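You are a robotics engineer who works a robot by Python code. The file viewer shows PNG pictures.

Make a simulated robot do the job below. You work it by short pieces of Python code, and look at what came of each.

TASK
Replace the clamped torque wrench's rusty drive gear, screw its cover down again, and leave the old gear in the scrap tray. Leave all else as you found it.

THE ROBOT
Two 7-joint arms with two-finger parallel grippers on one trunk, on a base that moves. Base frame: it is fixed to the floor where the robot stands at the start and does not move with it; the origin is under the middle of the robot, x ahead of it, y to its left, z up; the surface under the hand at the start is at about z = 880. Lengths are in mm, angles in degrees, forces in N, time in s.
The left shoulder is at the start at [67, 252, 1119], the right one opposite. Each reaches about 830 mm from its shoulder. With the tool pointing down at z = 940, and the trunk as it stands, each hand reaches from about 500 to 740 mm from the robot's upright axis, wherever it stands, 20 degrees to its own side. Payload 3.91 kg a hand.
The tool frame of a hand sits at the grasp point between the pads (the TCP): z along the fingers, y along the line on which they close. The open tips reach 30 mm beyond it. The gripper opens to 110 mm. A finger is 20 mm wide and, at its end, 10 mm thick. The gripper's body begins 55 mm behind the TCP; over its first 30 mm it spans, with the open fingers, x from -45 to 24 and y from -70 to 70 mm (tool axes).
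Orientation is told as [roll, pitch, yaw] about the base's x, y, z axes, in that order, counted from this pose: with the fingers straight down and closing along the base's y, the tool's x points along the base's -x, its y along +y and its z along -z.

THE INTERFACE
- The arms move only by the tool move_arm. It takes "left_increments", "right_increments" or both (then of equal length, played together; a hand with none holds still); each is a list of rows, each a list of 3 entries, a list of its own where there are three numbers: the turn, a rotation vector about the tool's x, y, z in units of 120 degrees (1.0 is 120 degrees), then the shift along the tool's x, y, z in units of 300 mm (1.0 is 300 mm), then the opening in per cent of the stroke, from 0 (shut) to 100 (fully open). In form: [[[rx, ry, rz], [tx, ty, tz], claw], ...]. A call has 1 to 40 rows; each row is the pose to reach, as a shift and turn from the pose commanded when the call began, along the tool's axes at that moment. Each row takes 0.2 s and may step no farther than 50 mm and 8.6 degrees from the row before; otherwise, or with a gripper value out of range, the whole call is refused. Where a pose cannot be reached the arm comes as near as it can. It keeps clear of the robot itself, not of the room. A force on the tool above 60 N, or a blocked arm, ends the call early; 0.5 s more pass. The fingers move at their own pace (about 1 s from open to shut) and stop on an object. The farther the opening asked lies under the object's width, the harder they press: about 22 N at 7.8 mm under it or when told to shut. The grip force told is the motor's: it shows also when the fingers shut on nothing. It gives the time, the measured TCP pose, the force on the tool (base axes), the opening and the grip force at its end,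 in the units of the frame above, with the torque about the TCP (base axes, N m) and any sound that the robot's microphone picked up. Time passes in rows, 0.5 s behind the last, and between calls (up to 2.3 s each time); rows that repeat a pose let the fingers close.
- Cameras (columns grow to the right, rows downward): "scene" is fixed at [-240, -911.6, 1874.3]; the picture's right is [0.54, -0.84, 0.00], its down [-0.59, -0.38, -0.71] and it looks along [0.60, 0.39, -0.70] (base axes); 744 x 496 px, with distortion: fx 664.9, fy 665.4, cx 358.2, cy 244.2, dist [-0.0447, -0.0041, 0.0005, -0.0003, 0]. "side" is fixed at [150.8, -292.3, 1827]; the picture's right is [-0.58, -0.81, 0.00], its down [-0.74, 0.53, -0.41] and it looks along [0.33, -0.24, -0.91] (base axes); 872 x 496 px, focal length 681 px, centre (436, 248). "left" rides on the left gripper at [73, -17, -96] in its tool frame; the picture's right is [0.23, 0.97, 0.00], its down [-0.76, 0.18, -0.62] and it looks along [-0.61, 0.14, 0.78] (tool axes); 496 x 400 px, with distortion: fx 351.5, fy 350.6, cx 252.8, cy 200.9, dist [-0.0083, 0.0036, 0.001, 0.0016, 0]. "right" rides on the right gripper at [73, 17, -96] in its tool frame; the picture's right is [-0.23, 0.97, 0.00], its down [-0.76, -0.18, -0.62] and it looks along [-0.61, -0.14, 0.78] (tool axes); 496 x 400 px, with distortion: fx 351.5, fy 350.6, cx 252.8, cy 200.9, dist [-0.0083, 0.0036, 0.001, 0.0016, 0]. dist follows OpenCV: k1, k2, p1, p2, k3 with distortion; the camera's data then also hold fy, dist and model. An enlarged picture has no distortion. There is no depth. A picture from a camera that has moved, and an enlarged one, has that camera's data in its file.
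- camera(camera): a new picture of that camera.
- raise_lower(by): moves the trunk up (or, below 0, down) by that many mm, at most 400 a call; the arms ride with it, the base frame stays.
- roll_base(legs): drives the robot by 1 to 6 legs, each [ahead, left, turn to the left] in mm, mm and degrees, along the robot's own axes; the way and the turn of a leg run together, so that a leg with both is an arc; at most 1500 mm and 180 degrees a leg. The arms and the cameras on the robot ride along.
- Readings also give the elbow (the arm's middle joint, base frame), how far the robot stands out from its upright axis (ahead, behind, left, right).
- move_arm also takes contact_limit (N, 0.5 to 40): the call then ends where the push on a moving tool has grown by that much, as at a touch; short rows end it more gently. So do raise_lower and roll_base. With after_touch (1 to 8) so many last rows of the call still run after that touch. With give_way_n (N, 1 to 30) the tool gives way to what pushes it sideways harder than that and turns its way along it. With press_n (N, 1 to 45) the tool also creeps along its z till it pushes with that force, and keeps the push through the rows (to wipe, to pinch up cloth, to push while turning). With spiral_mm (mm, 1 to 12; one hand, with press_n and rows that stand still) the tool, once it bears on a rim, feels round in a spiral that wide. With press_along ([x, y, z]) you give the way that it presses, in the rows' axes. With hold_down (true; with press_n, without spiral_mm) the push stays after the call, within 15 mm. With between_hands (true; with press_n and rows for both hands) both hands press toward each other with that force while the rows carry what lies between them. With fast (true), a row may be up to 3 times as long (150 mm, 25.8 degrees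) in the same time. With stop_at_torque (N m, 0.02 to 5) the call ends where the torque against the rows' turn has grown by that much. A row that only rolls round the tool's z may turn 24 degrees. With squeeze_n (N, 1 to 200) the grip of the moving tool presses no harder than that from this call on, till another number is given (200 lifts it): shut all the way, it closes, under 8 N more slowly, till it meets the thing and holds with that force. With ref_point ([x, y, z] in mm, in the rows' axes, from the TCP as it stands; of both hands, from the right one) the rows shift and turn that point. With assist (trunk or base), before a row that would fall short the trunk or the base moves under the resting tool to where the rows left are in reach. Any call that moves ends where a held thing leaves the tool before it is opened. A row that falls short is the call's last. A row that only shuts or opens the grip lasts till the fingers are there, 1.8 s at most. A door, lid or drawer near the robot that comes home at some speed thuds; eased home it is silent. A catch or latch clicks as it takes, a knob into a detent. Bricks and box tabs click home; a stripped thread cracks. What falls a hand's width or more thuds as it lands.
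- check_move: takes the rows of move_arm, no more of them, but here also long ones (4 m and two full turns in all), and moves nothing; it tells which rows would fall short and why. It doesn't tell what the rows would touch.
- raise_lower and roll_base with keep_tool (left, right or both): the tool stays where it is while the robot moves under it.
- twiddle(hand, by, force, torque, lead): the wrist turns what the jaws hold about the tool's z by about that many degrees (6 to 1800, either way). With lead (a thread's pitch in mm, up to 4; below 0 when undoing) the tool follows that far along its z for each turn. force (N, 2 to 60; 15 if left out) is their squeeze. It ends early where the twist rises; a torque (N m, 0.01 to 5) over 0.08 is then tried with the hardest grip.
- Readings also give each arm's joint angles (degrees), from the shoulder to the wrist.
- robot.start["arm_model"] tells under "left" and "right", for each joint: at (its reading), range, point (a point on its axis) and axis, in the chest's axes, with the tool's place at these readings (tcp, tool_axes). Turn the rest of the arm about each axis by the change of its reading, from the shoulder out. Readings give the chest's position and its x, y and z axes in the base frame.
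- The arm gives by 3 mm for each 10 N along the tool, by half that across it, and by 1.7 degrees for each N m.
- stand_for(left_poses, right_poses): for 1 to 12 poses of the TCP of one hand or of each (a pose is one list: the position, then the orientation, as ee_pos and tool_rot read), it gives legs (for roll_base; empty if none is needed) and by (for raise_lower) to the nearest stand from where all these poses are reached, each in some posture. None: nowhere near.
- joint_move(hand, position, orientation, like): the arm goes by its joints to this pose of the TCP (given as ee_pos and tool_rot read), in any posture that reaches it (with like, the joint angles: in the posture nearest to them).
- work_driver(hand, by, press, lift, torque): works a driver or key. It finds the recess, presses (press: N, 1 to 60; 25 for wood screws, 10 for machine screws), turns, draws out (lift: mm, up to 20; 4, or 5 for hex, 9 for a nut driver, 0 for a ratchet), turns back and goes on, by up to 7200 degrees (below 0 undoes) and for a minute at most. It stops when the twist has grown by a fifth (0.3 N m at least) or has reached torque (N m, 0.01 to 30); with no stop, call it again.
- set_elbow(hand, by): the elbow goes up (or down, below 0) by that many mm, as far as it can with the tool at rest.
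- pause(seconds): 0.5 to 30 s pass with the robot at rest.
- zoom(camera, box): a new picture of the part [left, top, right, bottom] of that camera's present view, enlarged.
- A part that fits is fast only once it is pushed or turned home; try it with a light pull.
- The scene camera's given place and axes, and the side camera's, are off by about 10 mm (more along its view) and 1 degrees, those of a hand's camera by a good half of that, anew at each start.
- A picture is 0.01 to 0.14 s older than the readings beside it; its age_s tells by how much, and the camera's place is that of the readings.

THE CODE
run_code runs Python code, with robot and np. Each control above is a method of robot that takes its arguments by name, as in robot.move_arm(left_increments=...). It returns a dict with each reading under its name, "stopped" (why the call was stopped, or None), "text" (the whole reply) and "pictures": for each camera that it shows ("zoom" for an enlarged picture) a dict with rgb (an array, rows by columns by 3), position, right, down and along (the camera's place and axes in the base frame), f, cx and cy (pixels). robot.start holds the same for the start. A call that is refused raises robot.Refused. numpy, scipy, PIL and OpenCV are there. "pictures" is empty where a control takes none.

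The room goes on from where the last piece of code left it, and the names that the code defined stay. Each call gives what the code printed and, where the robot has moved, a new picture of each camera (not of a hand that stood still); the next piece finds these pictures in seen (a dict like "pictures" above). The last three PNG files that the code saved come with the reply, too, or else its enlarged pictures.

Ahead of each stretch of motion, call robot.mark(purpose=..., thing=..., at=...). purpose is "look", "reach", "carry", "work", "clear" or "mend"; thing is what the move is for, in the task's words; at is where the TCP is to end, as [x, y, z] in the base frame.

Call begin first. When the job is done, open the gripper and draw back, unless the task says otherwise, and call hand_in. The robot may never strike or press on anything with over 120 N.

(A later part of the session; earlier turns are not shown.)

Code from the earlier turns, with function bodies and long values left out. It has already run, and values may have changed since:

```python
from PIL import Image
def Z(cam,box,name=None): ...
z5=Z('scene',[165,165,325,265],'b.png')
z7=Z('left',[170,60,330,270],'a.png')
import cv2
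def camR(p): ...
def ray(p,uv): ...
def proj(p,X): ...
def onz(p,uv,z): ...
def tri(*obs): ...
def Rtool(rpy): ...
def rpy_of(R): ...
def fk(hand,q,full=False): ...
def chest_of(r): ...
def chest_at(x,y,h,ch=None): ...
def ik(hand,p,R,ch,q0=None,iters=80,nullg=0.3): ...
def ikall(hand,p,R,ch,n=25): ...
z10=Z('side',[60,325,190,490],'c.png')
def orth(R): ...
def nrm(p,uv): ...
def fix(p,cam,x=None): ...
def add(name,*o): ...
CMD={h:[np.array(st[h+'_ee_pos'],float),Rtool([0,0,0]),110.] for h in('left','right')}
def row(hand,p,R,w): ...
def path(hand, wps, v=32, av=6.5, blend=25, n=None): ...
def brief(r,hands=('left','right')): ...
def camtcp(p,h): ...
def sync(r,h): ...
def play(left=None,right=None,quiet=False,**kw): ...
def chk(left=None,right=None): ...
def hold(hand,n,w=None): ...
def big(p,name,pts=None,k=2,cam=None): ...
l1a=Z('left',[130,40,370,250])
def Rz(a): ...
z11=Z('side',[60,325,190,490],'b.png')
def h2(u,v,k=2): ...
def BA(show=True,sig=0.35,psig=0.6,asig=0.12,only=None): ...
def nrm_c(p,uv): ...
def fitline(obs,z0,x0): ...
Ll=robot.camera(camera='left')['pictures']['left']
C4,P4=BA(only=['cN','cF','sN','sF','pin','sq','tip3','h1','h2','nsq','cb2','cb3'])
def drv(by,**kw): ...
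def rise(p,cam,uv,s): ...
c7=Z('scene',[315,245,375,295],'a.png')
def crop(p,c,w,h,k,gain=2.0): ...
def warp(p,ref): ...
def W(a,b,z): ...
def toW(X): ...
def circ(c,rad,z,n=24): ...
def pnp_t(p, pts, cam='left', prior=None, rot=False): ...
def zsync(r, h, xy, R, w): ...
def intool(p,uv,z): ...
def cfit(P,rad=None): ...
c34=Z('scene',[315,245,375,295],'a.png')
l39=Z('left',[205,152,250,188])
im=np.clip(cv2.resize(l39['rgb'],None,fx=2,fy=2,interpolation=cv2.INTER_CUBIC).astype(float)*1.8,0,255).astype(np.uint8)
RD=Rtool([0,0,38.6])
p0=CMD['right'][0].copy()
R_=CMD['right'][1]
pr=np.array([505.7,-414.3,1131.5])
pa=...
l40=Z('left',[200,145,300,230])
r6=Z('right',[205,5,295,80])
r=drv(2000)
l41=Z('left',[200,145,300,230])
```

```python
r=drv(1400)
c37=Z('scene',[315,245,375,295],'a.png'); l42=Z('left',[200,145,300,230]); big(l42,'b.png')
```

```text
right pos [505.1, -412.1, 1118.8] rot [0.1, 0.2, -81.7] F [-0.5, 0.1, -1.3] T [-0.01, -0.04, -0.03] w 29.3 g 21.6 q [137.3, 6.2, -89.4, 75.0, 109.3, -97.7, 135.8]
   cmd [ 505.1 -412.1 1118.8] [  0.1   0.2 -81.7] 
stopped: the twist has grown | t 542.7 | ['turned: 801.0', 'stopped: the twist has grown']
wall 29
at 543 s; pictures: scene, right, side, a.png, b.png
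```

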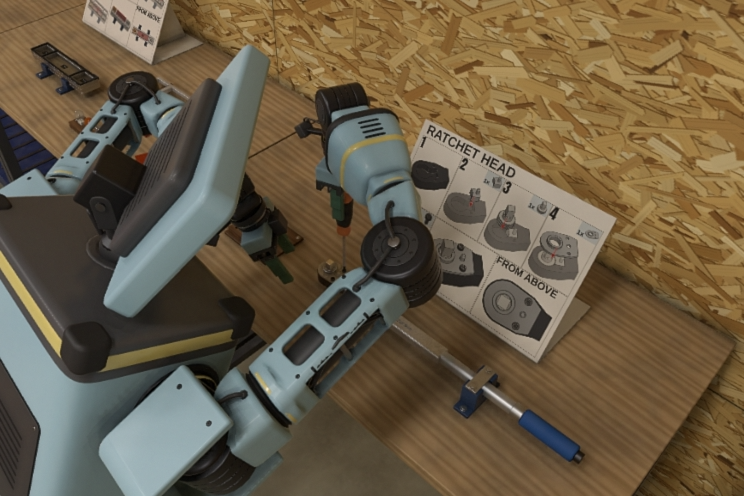

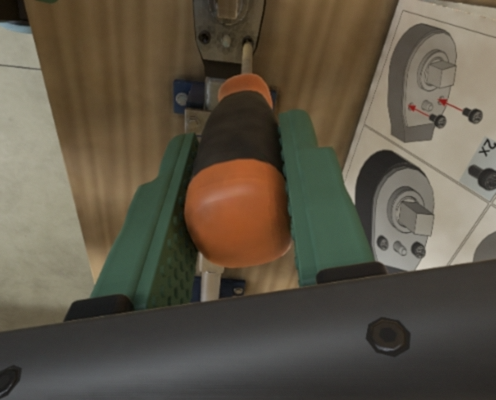

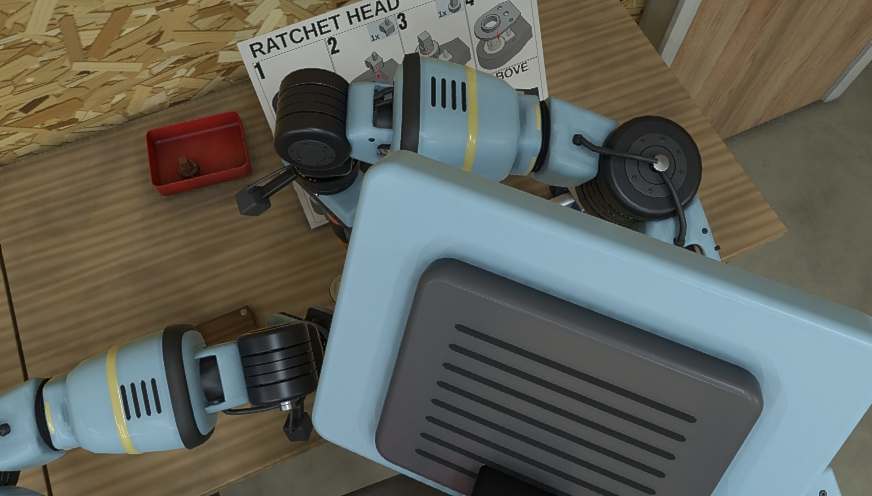

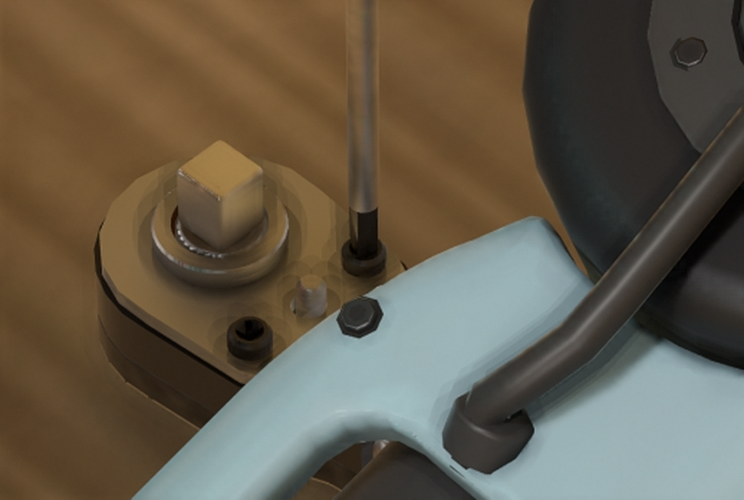

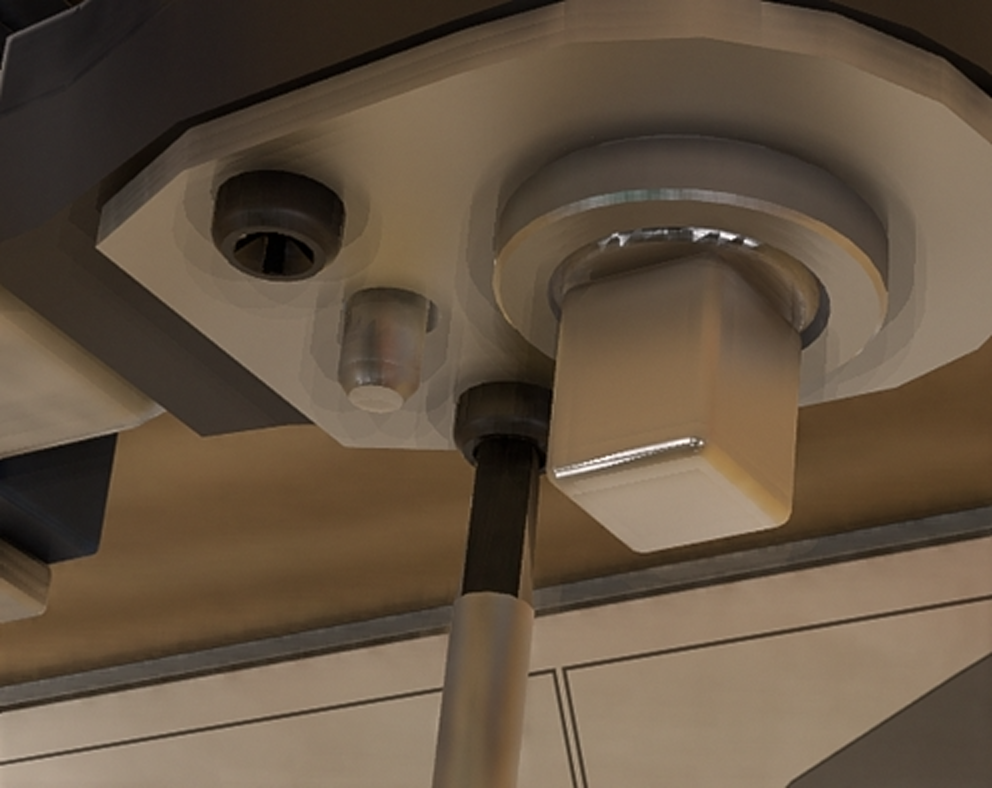

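```python
p0=CMD['right'][0].copy(); R_=CMD['right'][1]
RH2=Rtool([0,0,-73]); pH3=np.array([513,-376,1157.])
Rl=Rtool([0,-88,-73]); pL=np.array([513,-376,1110.5])-Rl[:,2]*17
pb=[(p0-R_[:,2]*3,R_,0),(p0-R_[:,2]*10,R_,0)]; keep=CMD['right']; CMD['right']=[pb[-1][0],R_,0]
pb+=path('right',[(p0+[1,4,30],None,None),(pH3,RH2,None)],v=12,blend=8); CMD['right']=keep
pa=path('left',[(pL-Rl[:,2]*48,Rl,58)],v=24,av=6); print(len(pa),len(pb))
pb+=[pb[-1]]*(len(pa)-len(pb))
chk(left=pa+[(pL-Rl[:,2]*24,Rl,52),(pL,Rl,50)],right=pb+[pb[-1]]*2)
print([np.round(np.linalg.norm((x[0]+x[1][:,2]*31)[:2]-y[0][:2])) for x,y in zip(pa,pb)])
```

```text
13 9
every row is in reach
[np.float64(101.0), np.float64(96.0), np.float64(90.0), np.float64(84.0), np.float64(77.0), np.float64(67.0), np.float64(57.0), np.float64(48.0), np.float64(42.0), np.float64(38.0), np.float64(36.0), np.float64(34.0), np.float64(34.0)]
at 543 s; pictures: scene, side
```

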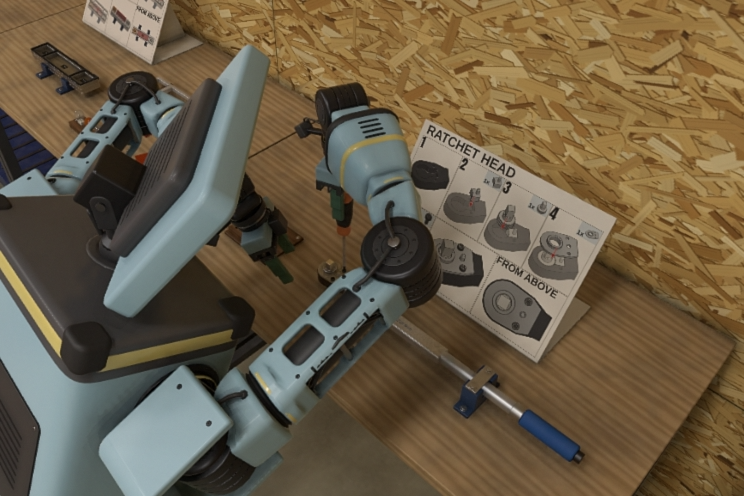

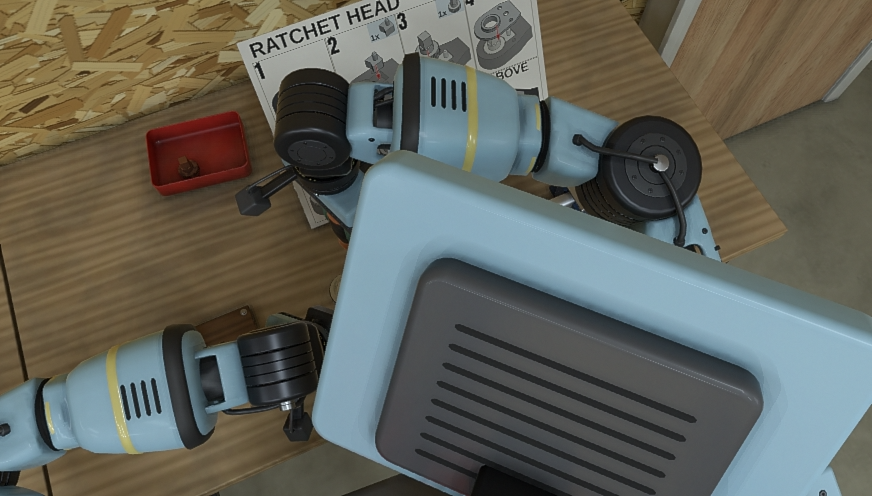

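```python
l43=Z('left',[205,155,275,212]); q=fix(l43,'left')
def cv(p,ref,uv):
    s=ref['f']/p['f']; return ((uv[0]-p['cx'])*s+ref['cx'],(uv[1]-p['cy'])*s+ref['cy'])
v,e=pnp_t(l42,[(P4['cN'],h2(96,246)),(P4['cF'],h2(343,446))],prior=[1,1,1]); print(v,e)
pts=[]
for s in(P4['sN'],P4['sF']):
    c=s+v[:3]+[0.4,-0.3,0]; pts+=circ(c,4.75,932.2+v[2],20)+circ(c,3.6,935.9+v[2],20)
l43b=dict(l43); l43b['rgb']=np.clip(l43['rgb'].astype(float)*1.8,0,255).astype(np.uint8); big(l43b,'a.png',pts,cam='left',k=3)
```

```text
[-0.02 -0.93 -0.97  0.  ] [-0.51 -0.58  0.61  0.69]
at 543 s; pictures: a.png
```

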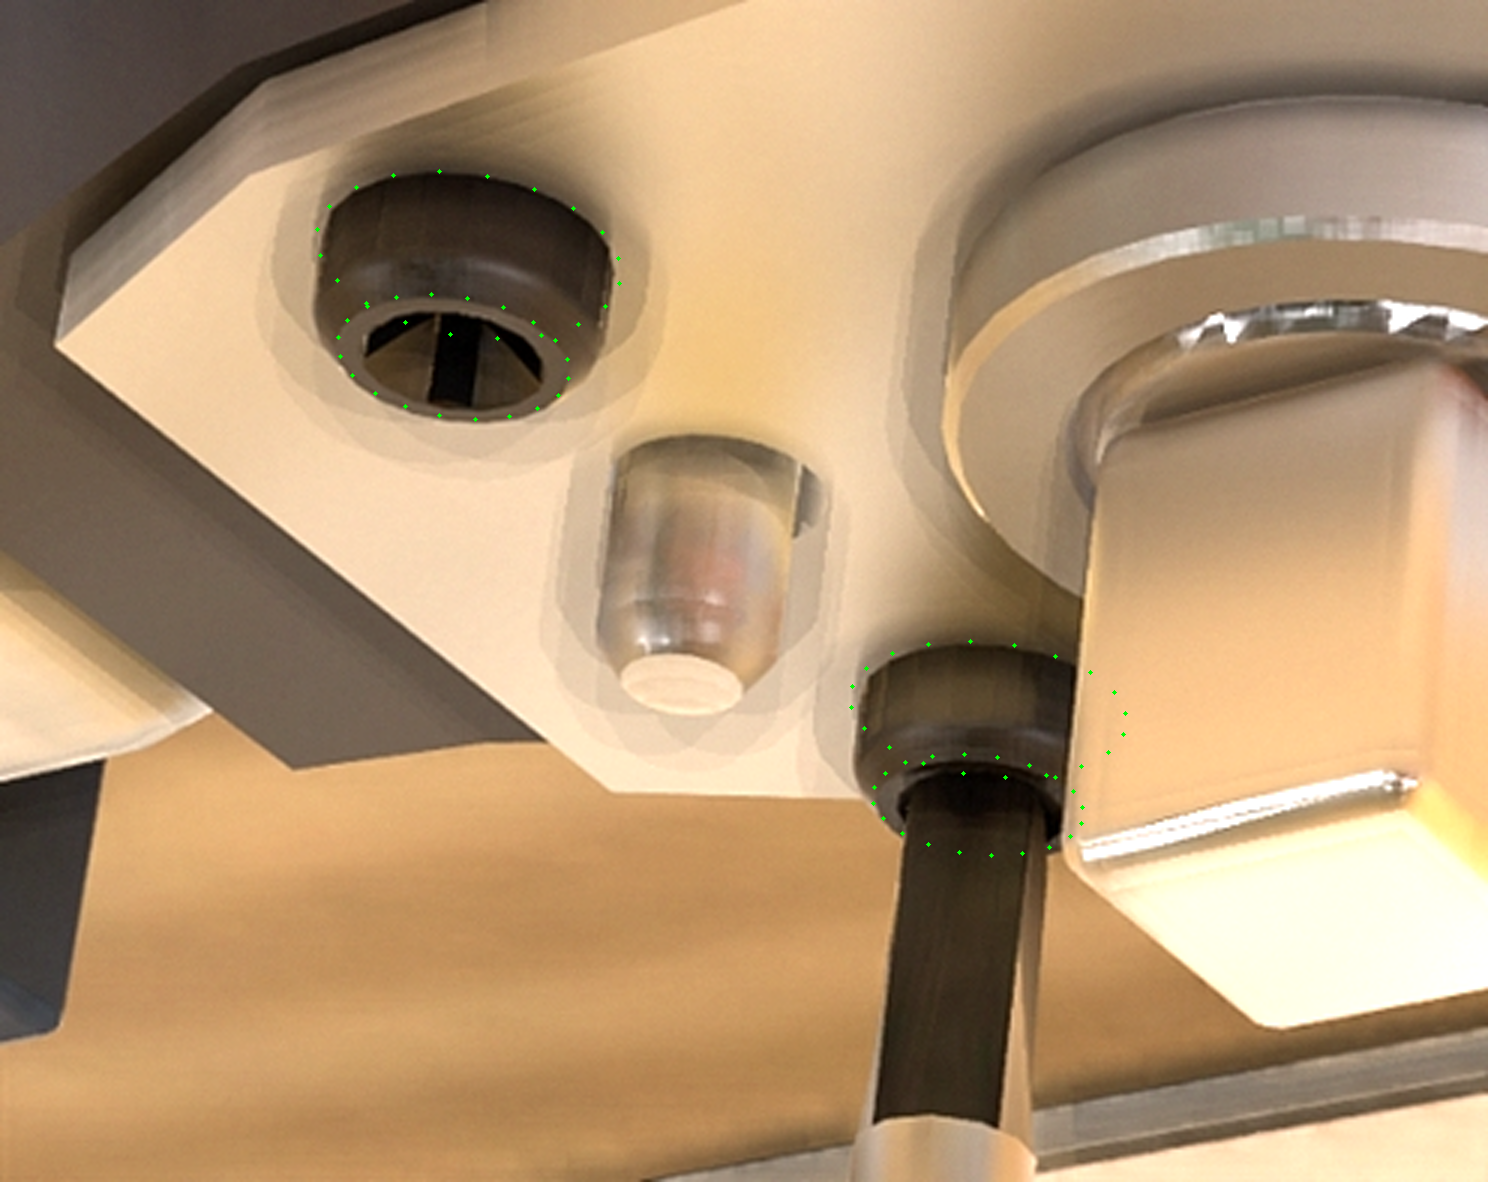

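```python
pa=path('left',[(pL-Rl[:,2]*52,Rl,58),(pL,None,50)],v=24,av=6,blend=14); pb=pb[:9]; pb+=[pb[-1]]*(len(pa)-len(pb))
print([np.round(np.linalg.norm((x[0]+x[1][:,2]*31)[:2]-y[0][:2])) for x,y in zip(pa,pb)],[round(x[0][2]) for x in pa])
robot.mark(purpose='reach',thing='screwdriver',at=list(pL))
r=play(left=pa,right=pb)
Lh=robot.camera(camera='left')['pictures']['left']; tp,tR=camtcp(Lh,'left')
big(Lh,'a.png',[tp+tR@np.array([x,y,17+x*0.035]) for x in range(-70,70,10) for y in(-14,0,14)],cam='left')
Image.fromarray(cv2.resize(Ll['rgb'],None,fx=2,fy=2)).save('b.png'); c38=Z('scene',[270,150,390,300],'c.png')
```

```text
[np.float64(101.0), np.float64(96.0), np.float64(90.0), np.float64(85.0), np.float64(78.0), np.float64(68.0), np.float64(58.0), np.float64(49.0), np.float64(44.0), np.float64(41.0), np.float64(39.0), np.float64(35.0), np.float64(16.0), np.float64(5.0), np.float64(14.0)] [1004, 1013, 1023, 1033, 1043, 1053, 1063, 1073, 1083, 1093, 1102, 1111, 1112, 1111, 1111]
left pos [507.3, -357.9, 1110.7] rot [3.5, -88.0, -76.6] F [-0.1, 0.1, 0.4] T [-0.01, 0.03, 0.01] w 49.5 g 0.2 q [93.3, 54.8, -67.5, 129.8, -147.6, 19.2, -131.9]
   cmd [ 508.03 -359.75 1111.09] [ -0. -88. -73.] 
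right pos [512.2, -378.8, 1156.4] rot [0.0, 0.2, -72.9] F [-0.3, 0.7, 0.0] T [-0.01, 0.0, 0.05] w 29.3 g 22.2 q [140.4, -1.4, -87.8, 63.9, 111.3, -101.4, 124.8]
   cmd [ 513. -376. 1157.] [  0.   0. -73.] 
stopped: None | t 546.4 | ["left joints allow a turn about the tool's z of: [60.0, -350.0]", "right joints allow a turn about the tool's z of: [50.0, -300.0]"]
at 546 s; pictures: scene, right, left, side, a.png, b.png, c.png
```

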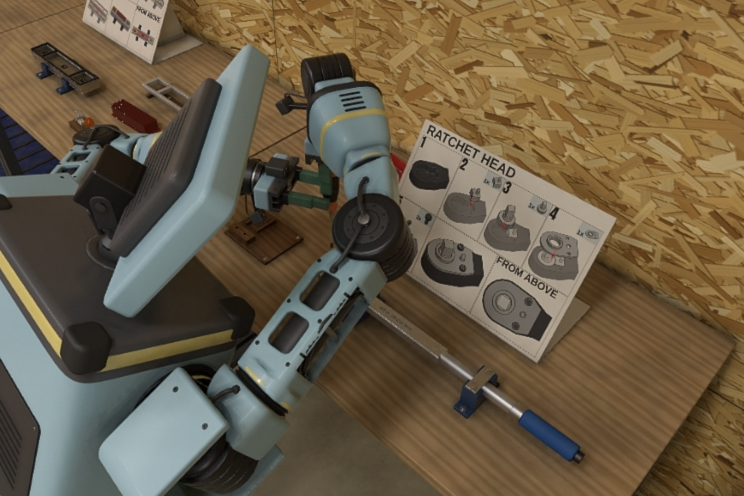

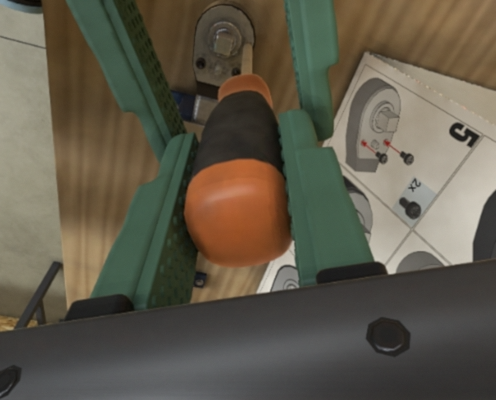

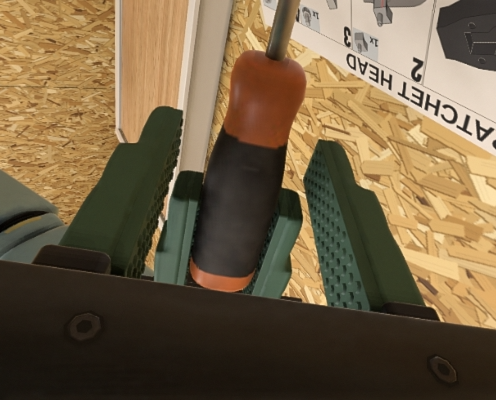

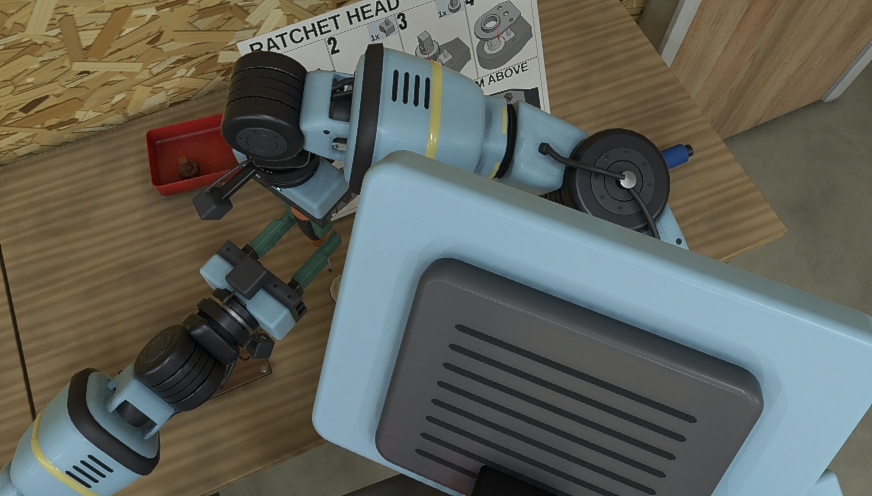

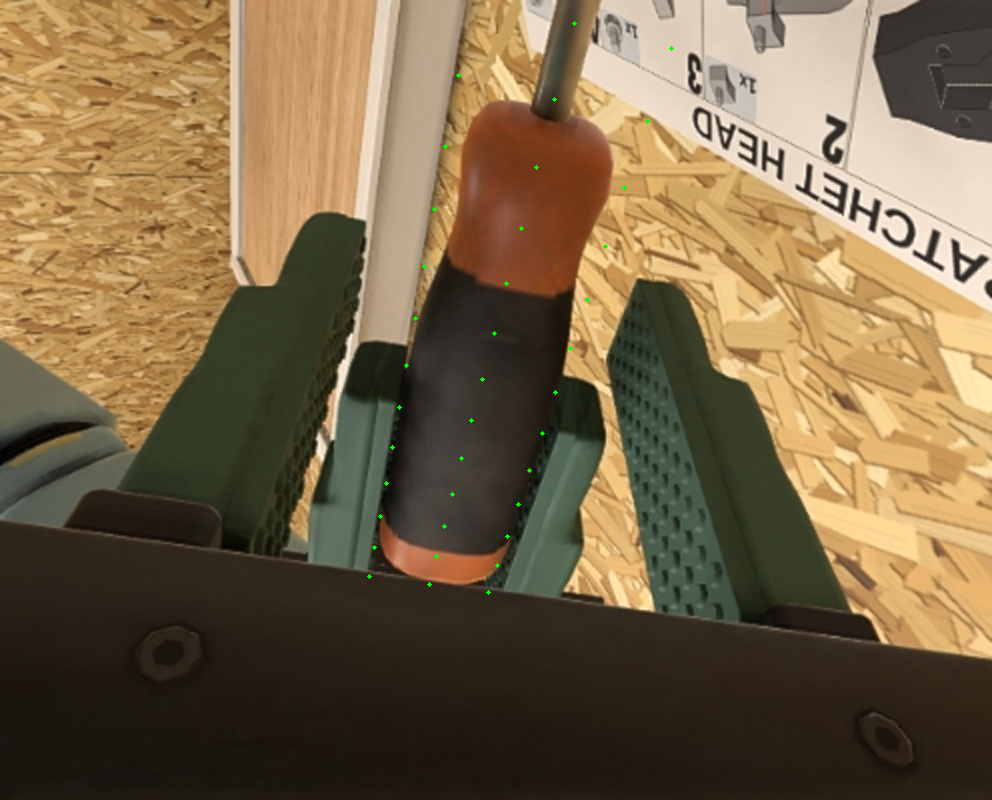

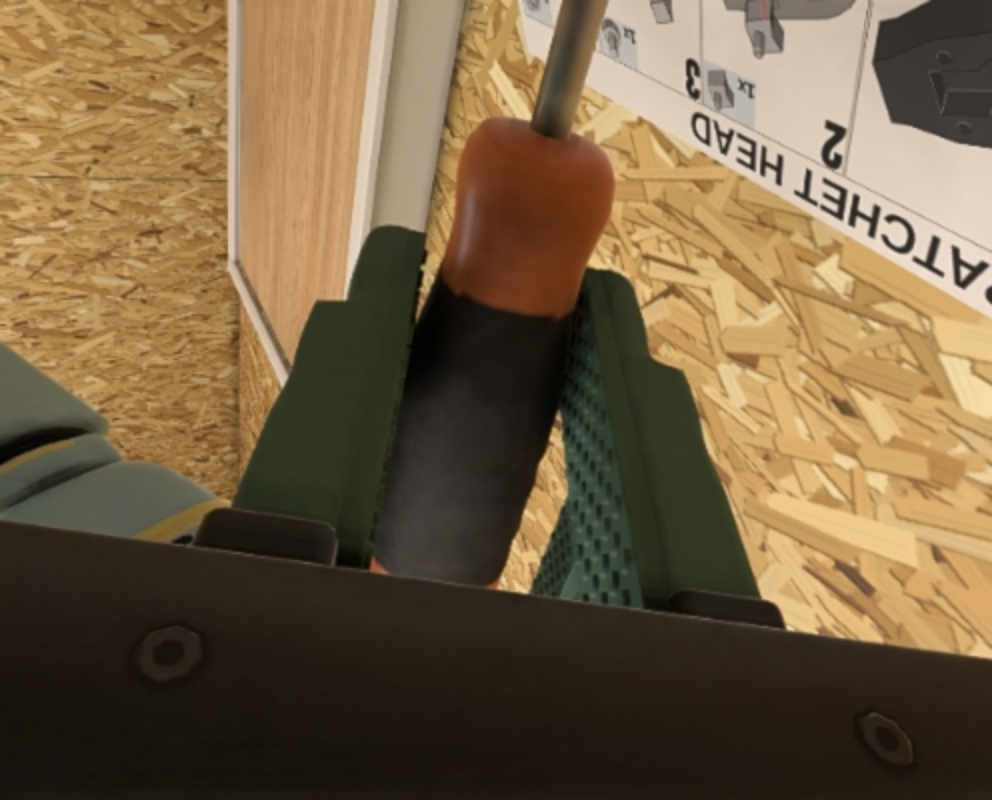

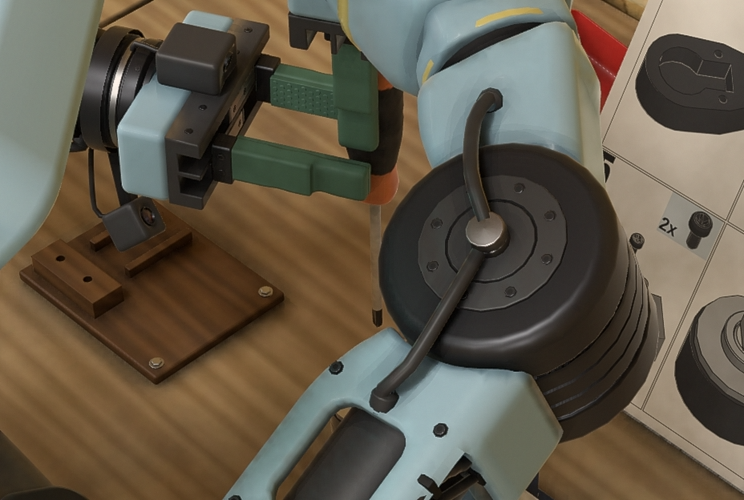

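```python
p=CMD['left'][0]+Rl[:,2]*4.5
r=play(left=[(p,Rl,40),(p,Rl,36),(p,Rl,0),(p,Rl,0)]); brief(r,['right'])
Lh=robot.camera(camera='left')['pictures']['left']; tp,tR=camtcp(Lh,'left')
big(Lh,'a.png',[tp+tR@np.array([x,y,17+x*0.035]) for x in range(-70,70,10) for y in(-14,0,14)],cam='left')
CH=chest_of(r)
# original place of the driver
d0=P4['sb']-P4['tip']; d0[2]=0; d0/=np.linalg.norm(d0); yw0=np.degrees(np.arctan2(d0[1],d0[0])); g0=P4['tip']+d0*136; print(P4['tip'],P4['sb'],P4['tip2'],P4['sb2'],yw0,g0)
print(ik('left',[g0[0],g0[1],911],Rtool([0,0,yw0]),CH,q0=[118,60,-92,106,-91,87,-132]))
```

```text
left pos [508.6, -361.9, 1112.0] rot [4.3, -87.9, -77.5] F [0.7, 0.2, 0.0] T [0.01, 0.02, 0.02] w 27.9 g 22.2 q [93.4, 53.9, -67.6, 129.2, -147.7, 19.6, -132.0]
   cmd [ 509.35 -364.05 1110.94] [ -0. -88. -73.] 
stopped: None | t 547.6 | ["left joints allow a turn about the tool's z of: [60.0, -340.0]"]
right pos [512.0, -378.9, 1156.3] rot [-0.2, 0.3, -72.9] F [-1.4, -0.8, -1.2] T [-0.03, 0.12, 0.0] w 29.3 g 22.6 q [140.4, -1.5, -87.8, 63.8, 111.3, -101.5, 124.8]
   cmd [ 513. -376. 1157.] [  0.   0. -73.] 
stopped: None | t 547.6 | ["left joints allow a turn about the tool's z of: [60.0, -340.0]"]
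[450.4  -20.11 883.85] [549.94 -37.06 888.1 ] [442.61 -27.99 885.61] [541.12 -52.53 889.57] -9.663393856344955 [584.47 -42.94 883.85]
(array([ 109.53,   68.4 ,  -87.57,  104.21,  -93.53,   86.64, -137.68]), np.float64(2.0800827610833675e-13), np.float64(3.156493100962345e-14), np.float64(28.35718890488468))
at 548 s; pictures: scene, left, side, a.png
```

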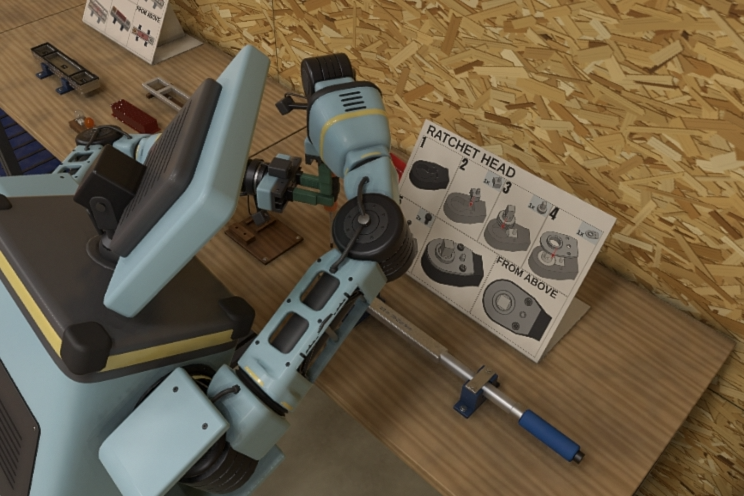

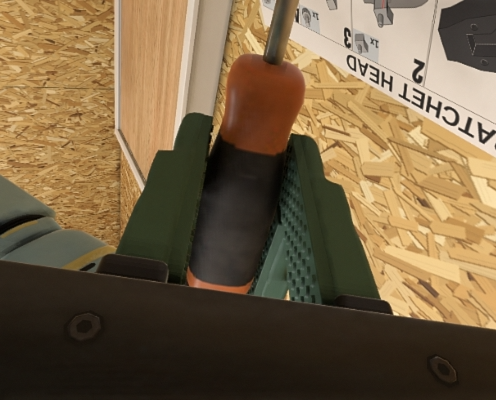

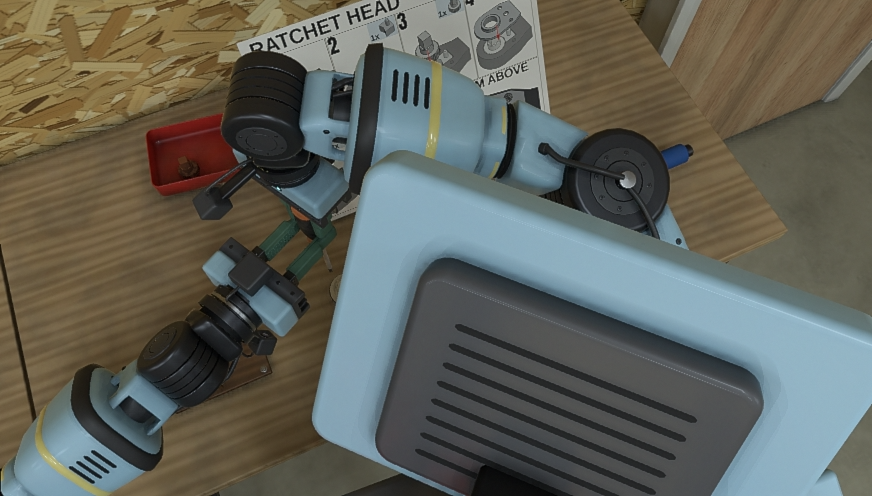

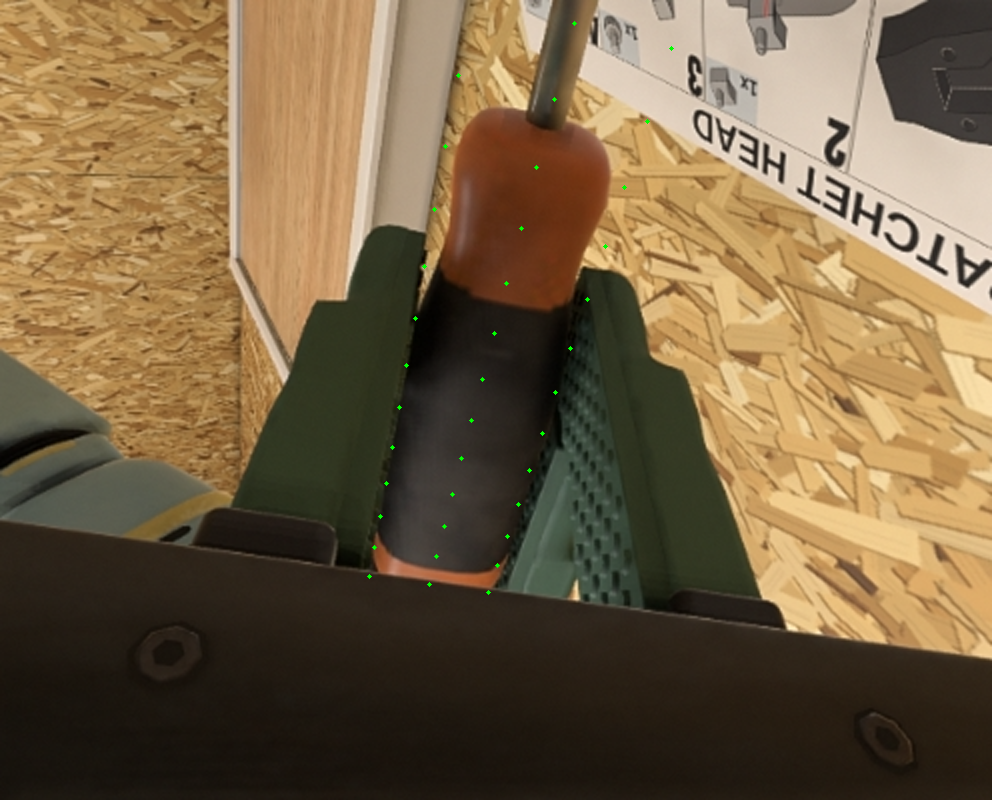

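```python
pR,RR,_=CMD['right']; REST=np.array([445,-600,1150.])
robot.mark(purpose='clear',thing='screwdriver',at=list(REST))
r=play(right=[(pR,RR,54)],quiet=True)
pb=path('right',[(pR-RR[:,0]*55,None,70),(REST,None,110)],v=30,blend=20)
R0d=Rtool([0,0,yw0]); pD=np.array([g0[0],g0[1],919.])
p=CMD['left'][0]
pa=path('left',[(pD+[0,-4,42],R0d,None),(pD,None,None)],v=24,av=5.5,blend=14)
print([(x[0]+x[1]@np.array([139,0,22])).round(0).tolist() for x in pa])
k=3; pa2=hold('left',k)+pa; pb+=[pb[-1]]*(len(pa2)-len(pb))
chk(left=pa2,right=pb); print(len(pa2))
```

```text
[[513.0, -372.0, 968.0], [509.0, -350.0, 961.0], [504.0, -327.0, 953.0], [499.0, -304.0, 947.0], [494.0, -282.0, 942.0], [489.0, -260.0, 937.0], [484.0, -239.0, 934.0], [479.0, -218.0, 931.0], [474.0, -199.0, 928.0], [469.0, -179.0, 927.0], [465.0, -161.0, 926.0], [461.0, -143.0, 926.0], [457.0, -127.0, 926.0], [453.0, -110.0, 927.0], [451.0, -95.0, 929.0], [449.0, -80.0, 930.0], [447.0, -66.0, 932.0], [446.0, -53.0, 934.0], [446.0, -41.0, 936.0], [447.0, -29.0, 938.0], [447.0, -23.0, 927.0], [447.0, -20.0, 906.0], [447.0, -20.0, 897.0]]
every row is in reach
26
at 548 s; pictures: scene, right, side
```

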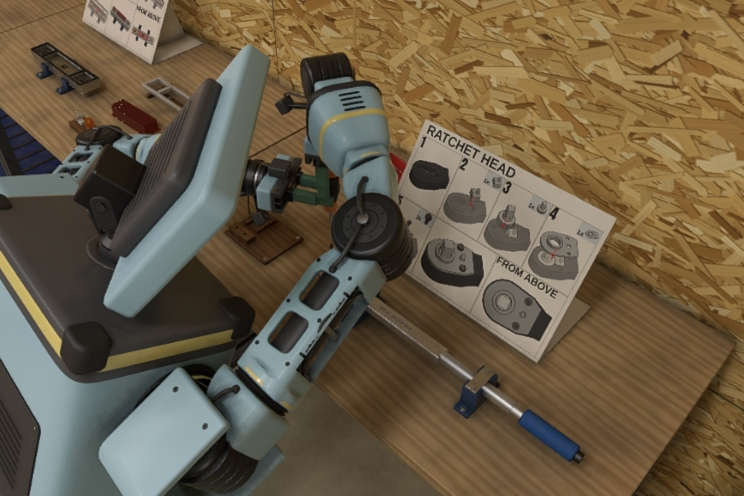

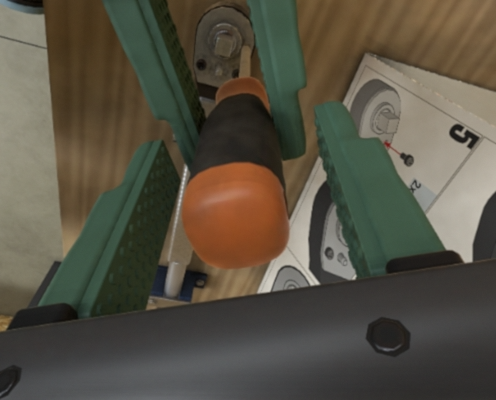

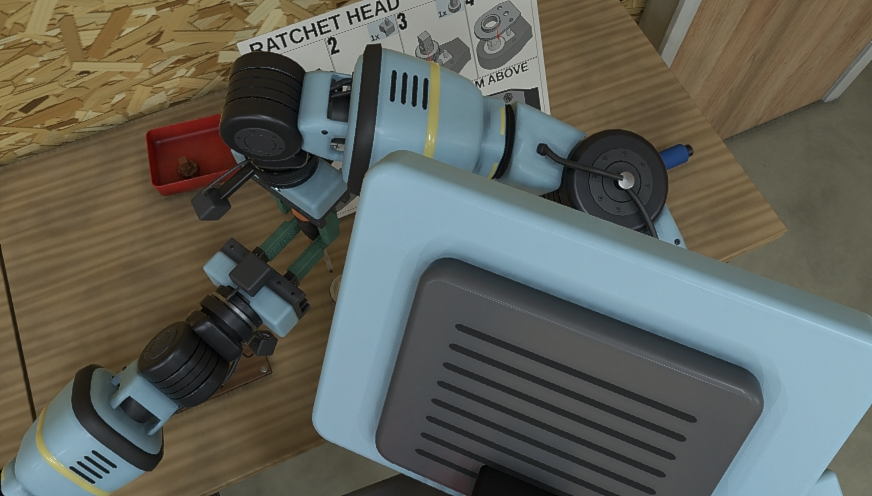

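```python
robot.mark(purpose='carry',thing='screwdriver',at=[g0[0],g0[1],911])
r=play(left=pa2,right=pb)
if not r['stopped']:
    r=play(left=[(pD-[0,0,dz],R0d,0) for dz in(2.5,4.5,6,7.5,9,10.5,12)],contact_limit=2.5)
    if r['stopped']: zsync(r,'left',pD,R0d,0)
z13=Z('side',[60,325,190,490],'a.png')
```

```text
left pos [584.2, -41.8, 917.9] rot [-0.1, -0.1, -9.9] F [0.0, -0.9, -0.2] T [0.02, -0.02, 0.02] w 27.9 g 21.8 q [105.9, 68.4, -82.8, 104.1, -94.3, 88.4, -138.3]
   cmd [584.47 -42.94 919.  ] [ 0.    0.   -9.66] 
right pos [445.2, -601.2, 1150.0] rot [-0.3, 0.1, -72.8] F [0.3, -0.7, -0.2] T [-0.01, -0.01, -0.03] w 110.1 g 0.1 q [139.1, 35.4, -87.9, 92.3, 109.9, -104.5, 116.4]
   cmd [ 445. -600. 1150.] [  0.   0. -73.] 
stopped: None | t 554.0 | ["left joints allow a turn about the tool's z of: [30.0, -310.0]", "right joints allow a turn about the tool's z of: [60.0, -290.0]"]
left pos [583.7, -42.5, 914.2] rot [-0.2, -0.4, -9.9] F [-0.5, 0.4, 0.1] T [0.0, -0.05, -0.01] w 27.9 g 22.1 q [105.3, 68.5, -82.9, 104.1, -94.8, 87.6, -138.3]
   cmd [583.7 -42.5 914.2] [-0.2 -0.4 -9.9] 
stopped: stopped in row 6 (left hand): the force on the tool changed by as much as was asked; the commanded pose now lies on the row's line, as far along as the tool got | t 555.6 | ["left joints allow a turn about the tool's z of: [30.0, -310.0]", "stopped in row 6 (left hand): the force on the tool changed by as much as was asked; the commanded pose now lies on the row's line, as far along as the tool got"]
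z 914.1331248111218 914.2
at 556 s; pictures: scene, right, left, side, a.png
```

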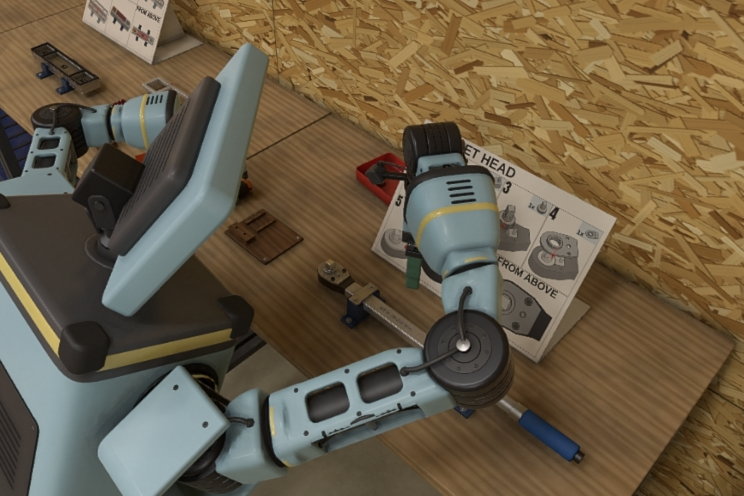

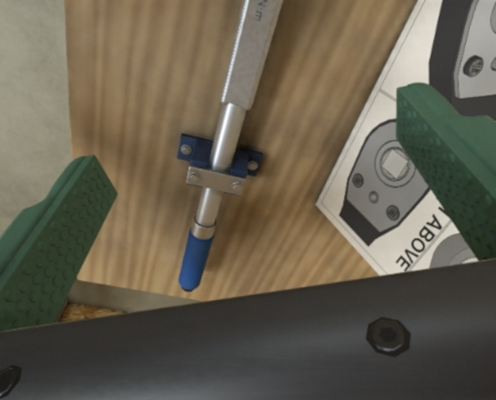

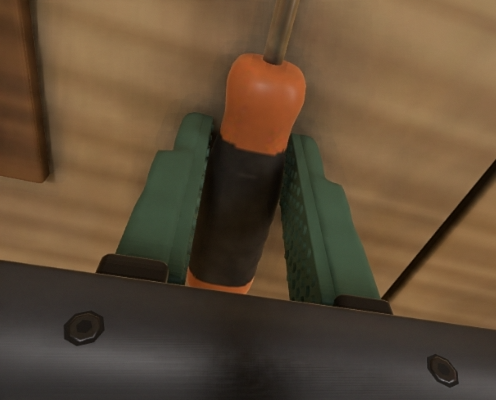

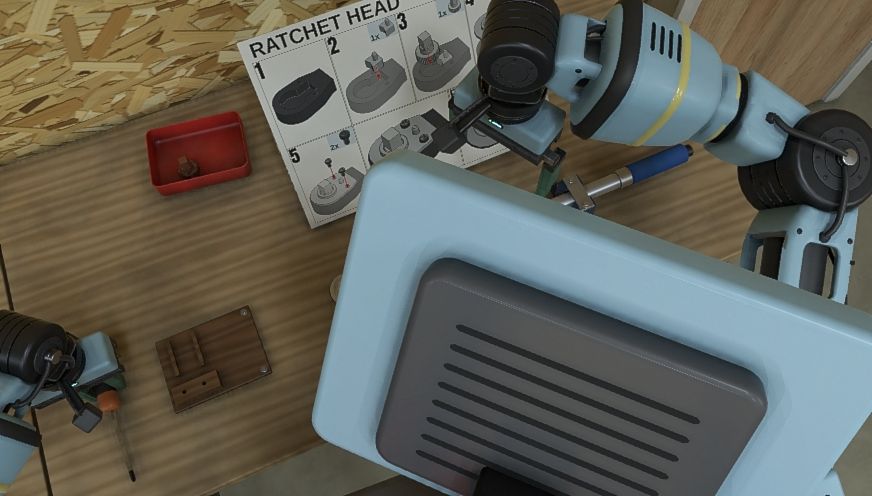

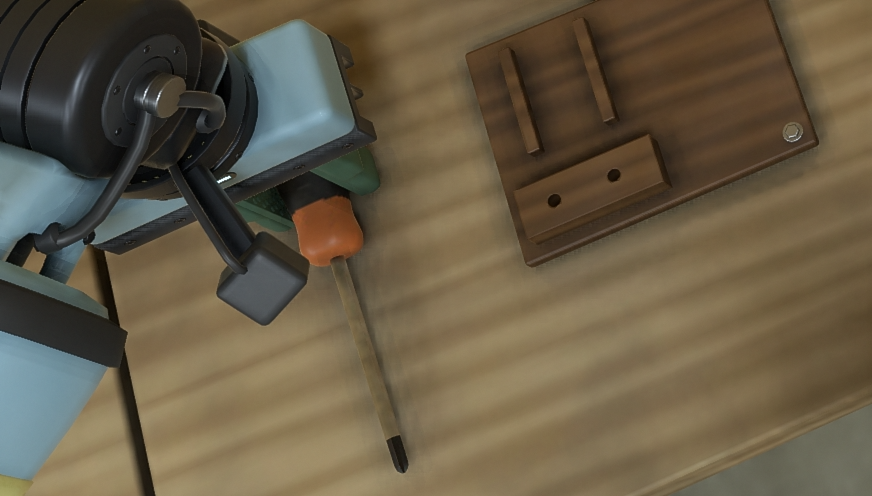

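```python
p=CMD['left'][0]; END=np.array([500,-40,1070.])
robot.mark(purpose='clear',thing='screwdriver',at=list(END))
pa=[(p,R0d,46)]; CMD['left'][2]=46
pa+=path('left',[(p+[0,0,50],None,60),(END,None,110)],v=26,blend=18)
r=play(left=pa)
z14=Z('side',[60,325,190,490],'a.png'); c39=Z('scene',[305,245,395,325],'b.png'); t5=Z('side',[135,100,265,205],'c.png')
```

```text
left pos [500.4, -38.8, 1071.0] rot [0.0, 0.0, -9.8] F [-0.3, 0.3, 0.3] T [-0.01, 0.01, 0.0] w 109.9 g 0.1 q [118.5, 74.8, -70.1, 119.3, -78.3, 108.7, -127.1]
   cmd [ 500.  -40. 1070.] [ 0.    0.   -9.66] 
stopped: None | t 558.3 | ["left joints allow a turn about the tool's z of: [40.0, -300.0]"]
at 558 s; pictures: scene, left, side, a.png, b.png, c.png
```

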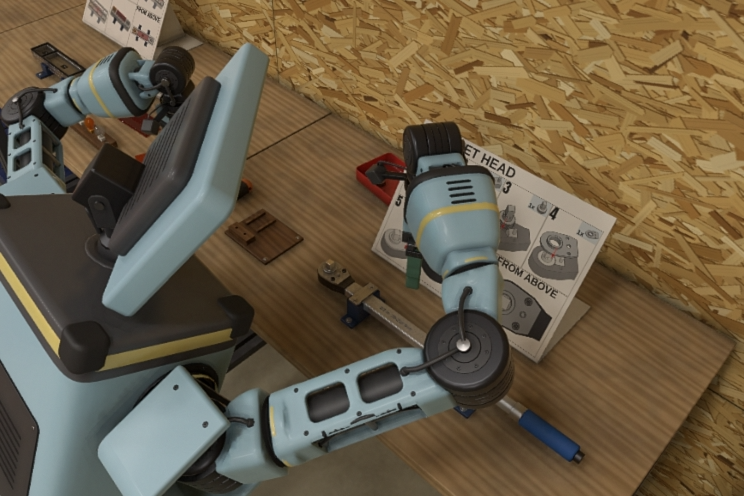

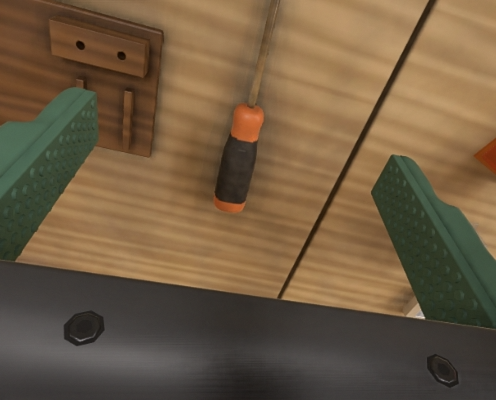

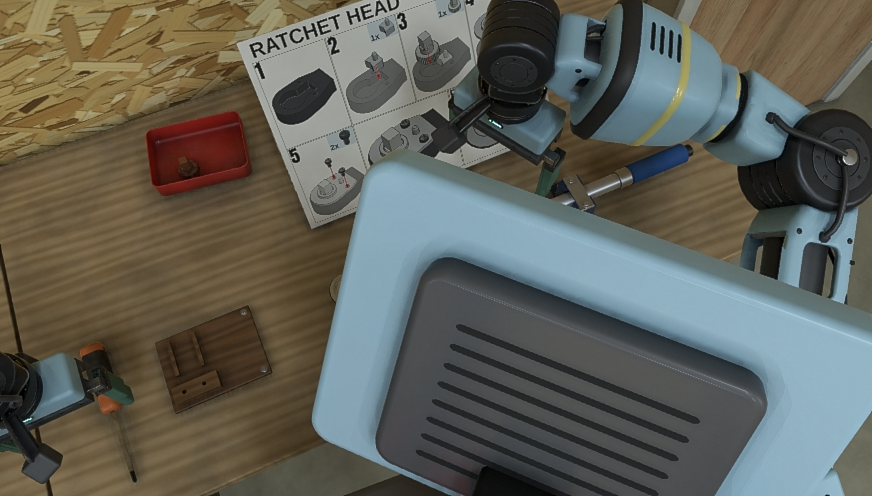

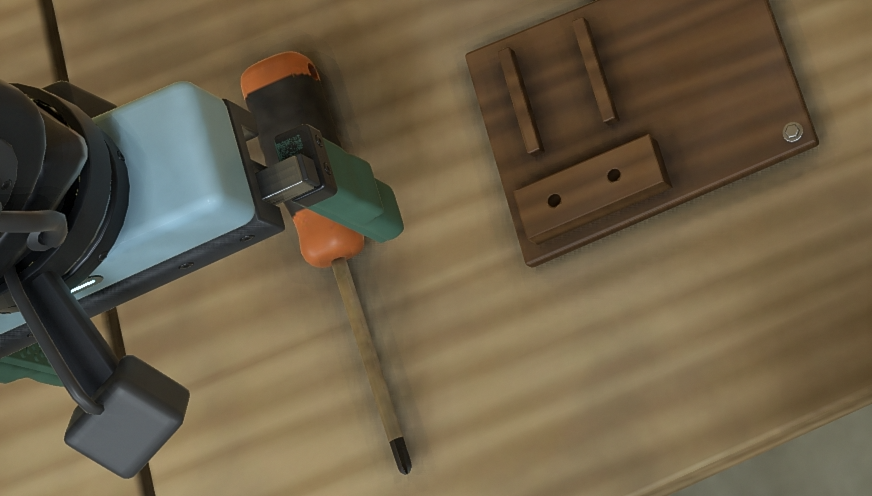

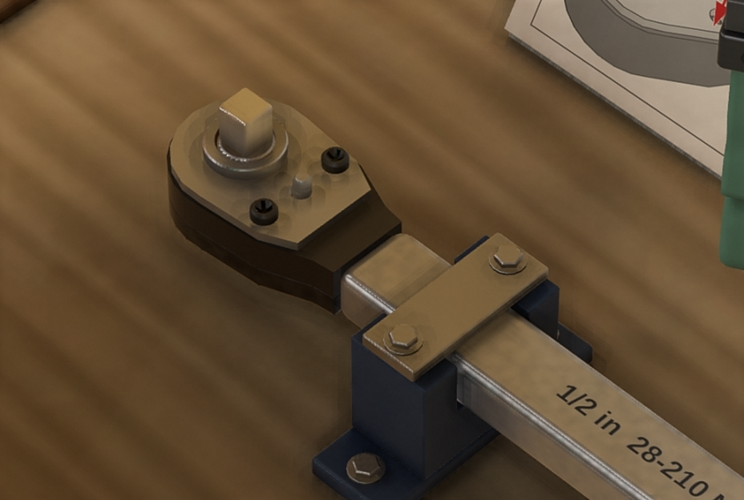

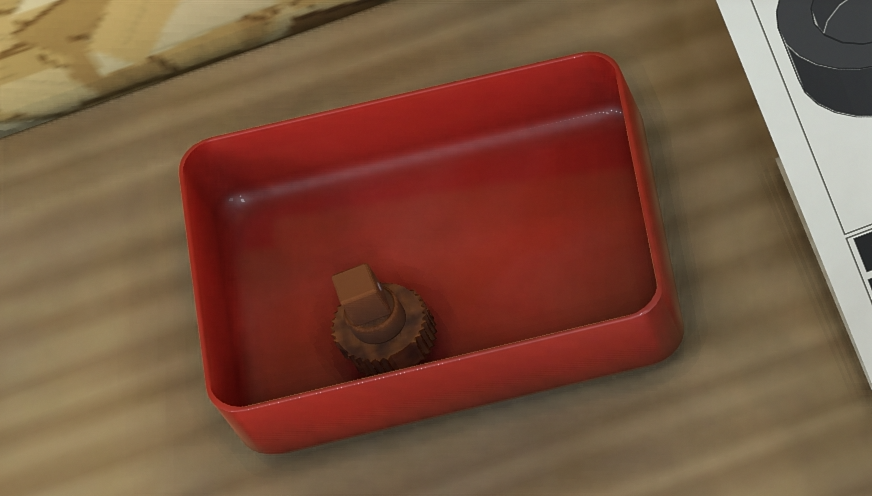

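```python
l44=Z('left',[180,90,300,225]); big(l44,'a.png')
Image.fromarray(np.hstack([crop(z10,(290,85),70,60,4,1.3),crop(z11,(340,75),70,60,4,1.3),crop(z14,(285,85),70,60,4,1.3)])).save('b.png')
def axis_at(tipP,sbP,s):
    dd=(sbP-tipP)/np.linalg.norm(sbP-tipP); return tipP+dd*s,dd
X,e=tri((fix(z7,'left'),(176,352)),(fix(l1a,'left'),h2(366,714)),(fix(z10,'side'),(279,73)),(fix(z5,'scene'),(379,99)))
c,dd=axis_at(P4['tip'],P4['sb'],0); s=(X-c)@dd; off=X-c-dd*s; lt=np.cross([0,0,1],dd); print('hole',X,e,s,off@lt,off[2],np.degrees(np.arctan2(-off@lt,off[2])))
print('tip now',onz(fix(z14,'side'),(405,473),884),'base now',tri((fix(z14,'side'),(339,260)),(fix(seen['left'],'left'),(251,106))))
```

```text
hole [636.8  -56.01 908.69] [0.64 0.33 0.31 0.39] 190.6542292059166 -4.101040578667014 16.8265080198092 13.697364652043538
tip now [450.45 -19.14 884.  ] base now (array([552.43, -35.64, 885.5 ]), array([0.44, 0.44]))
at 558 s; pictures: a.png, b.png
```

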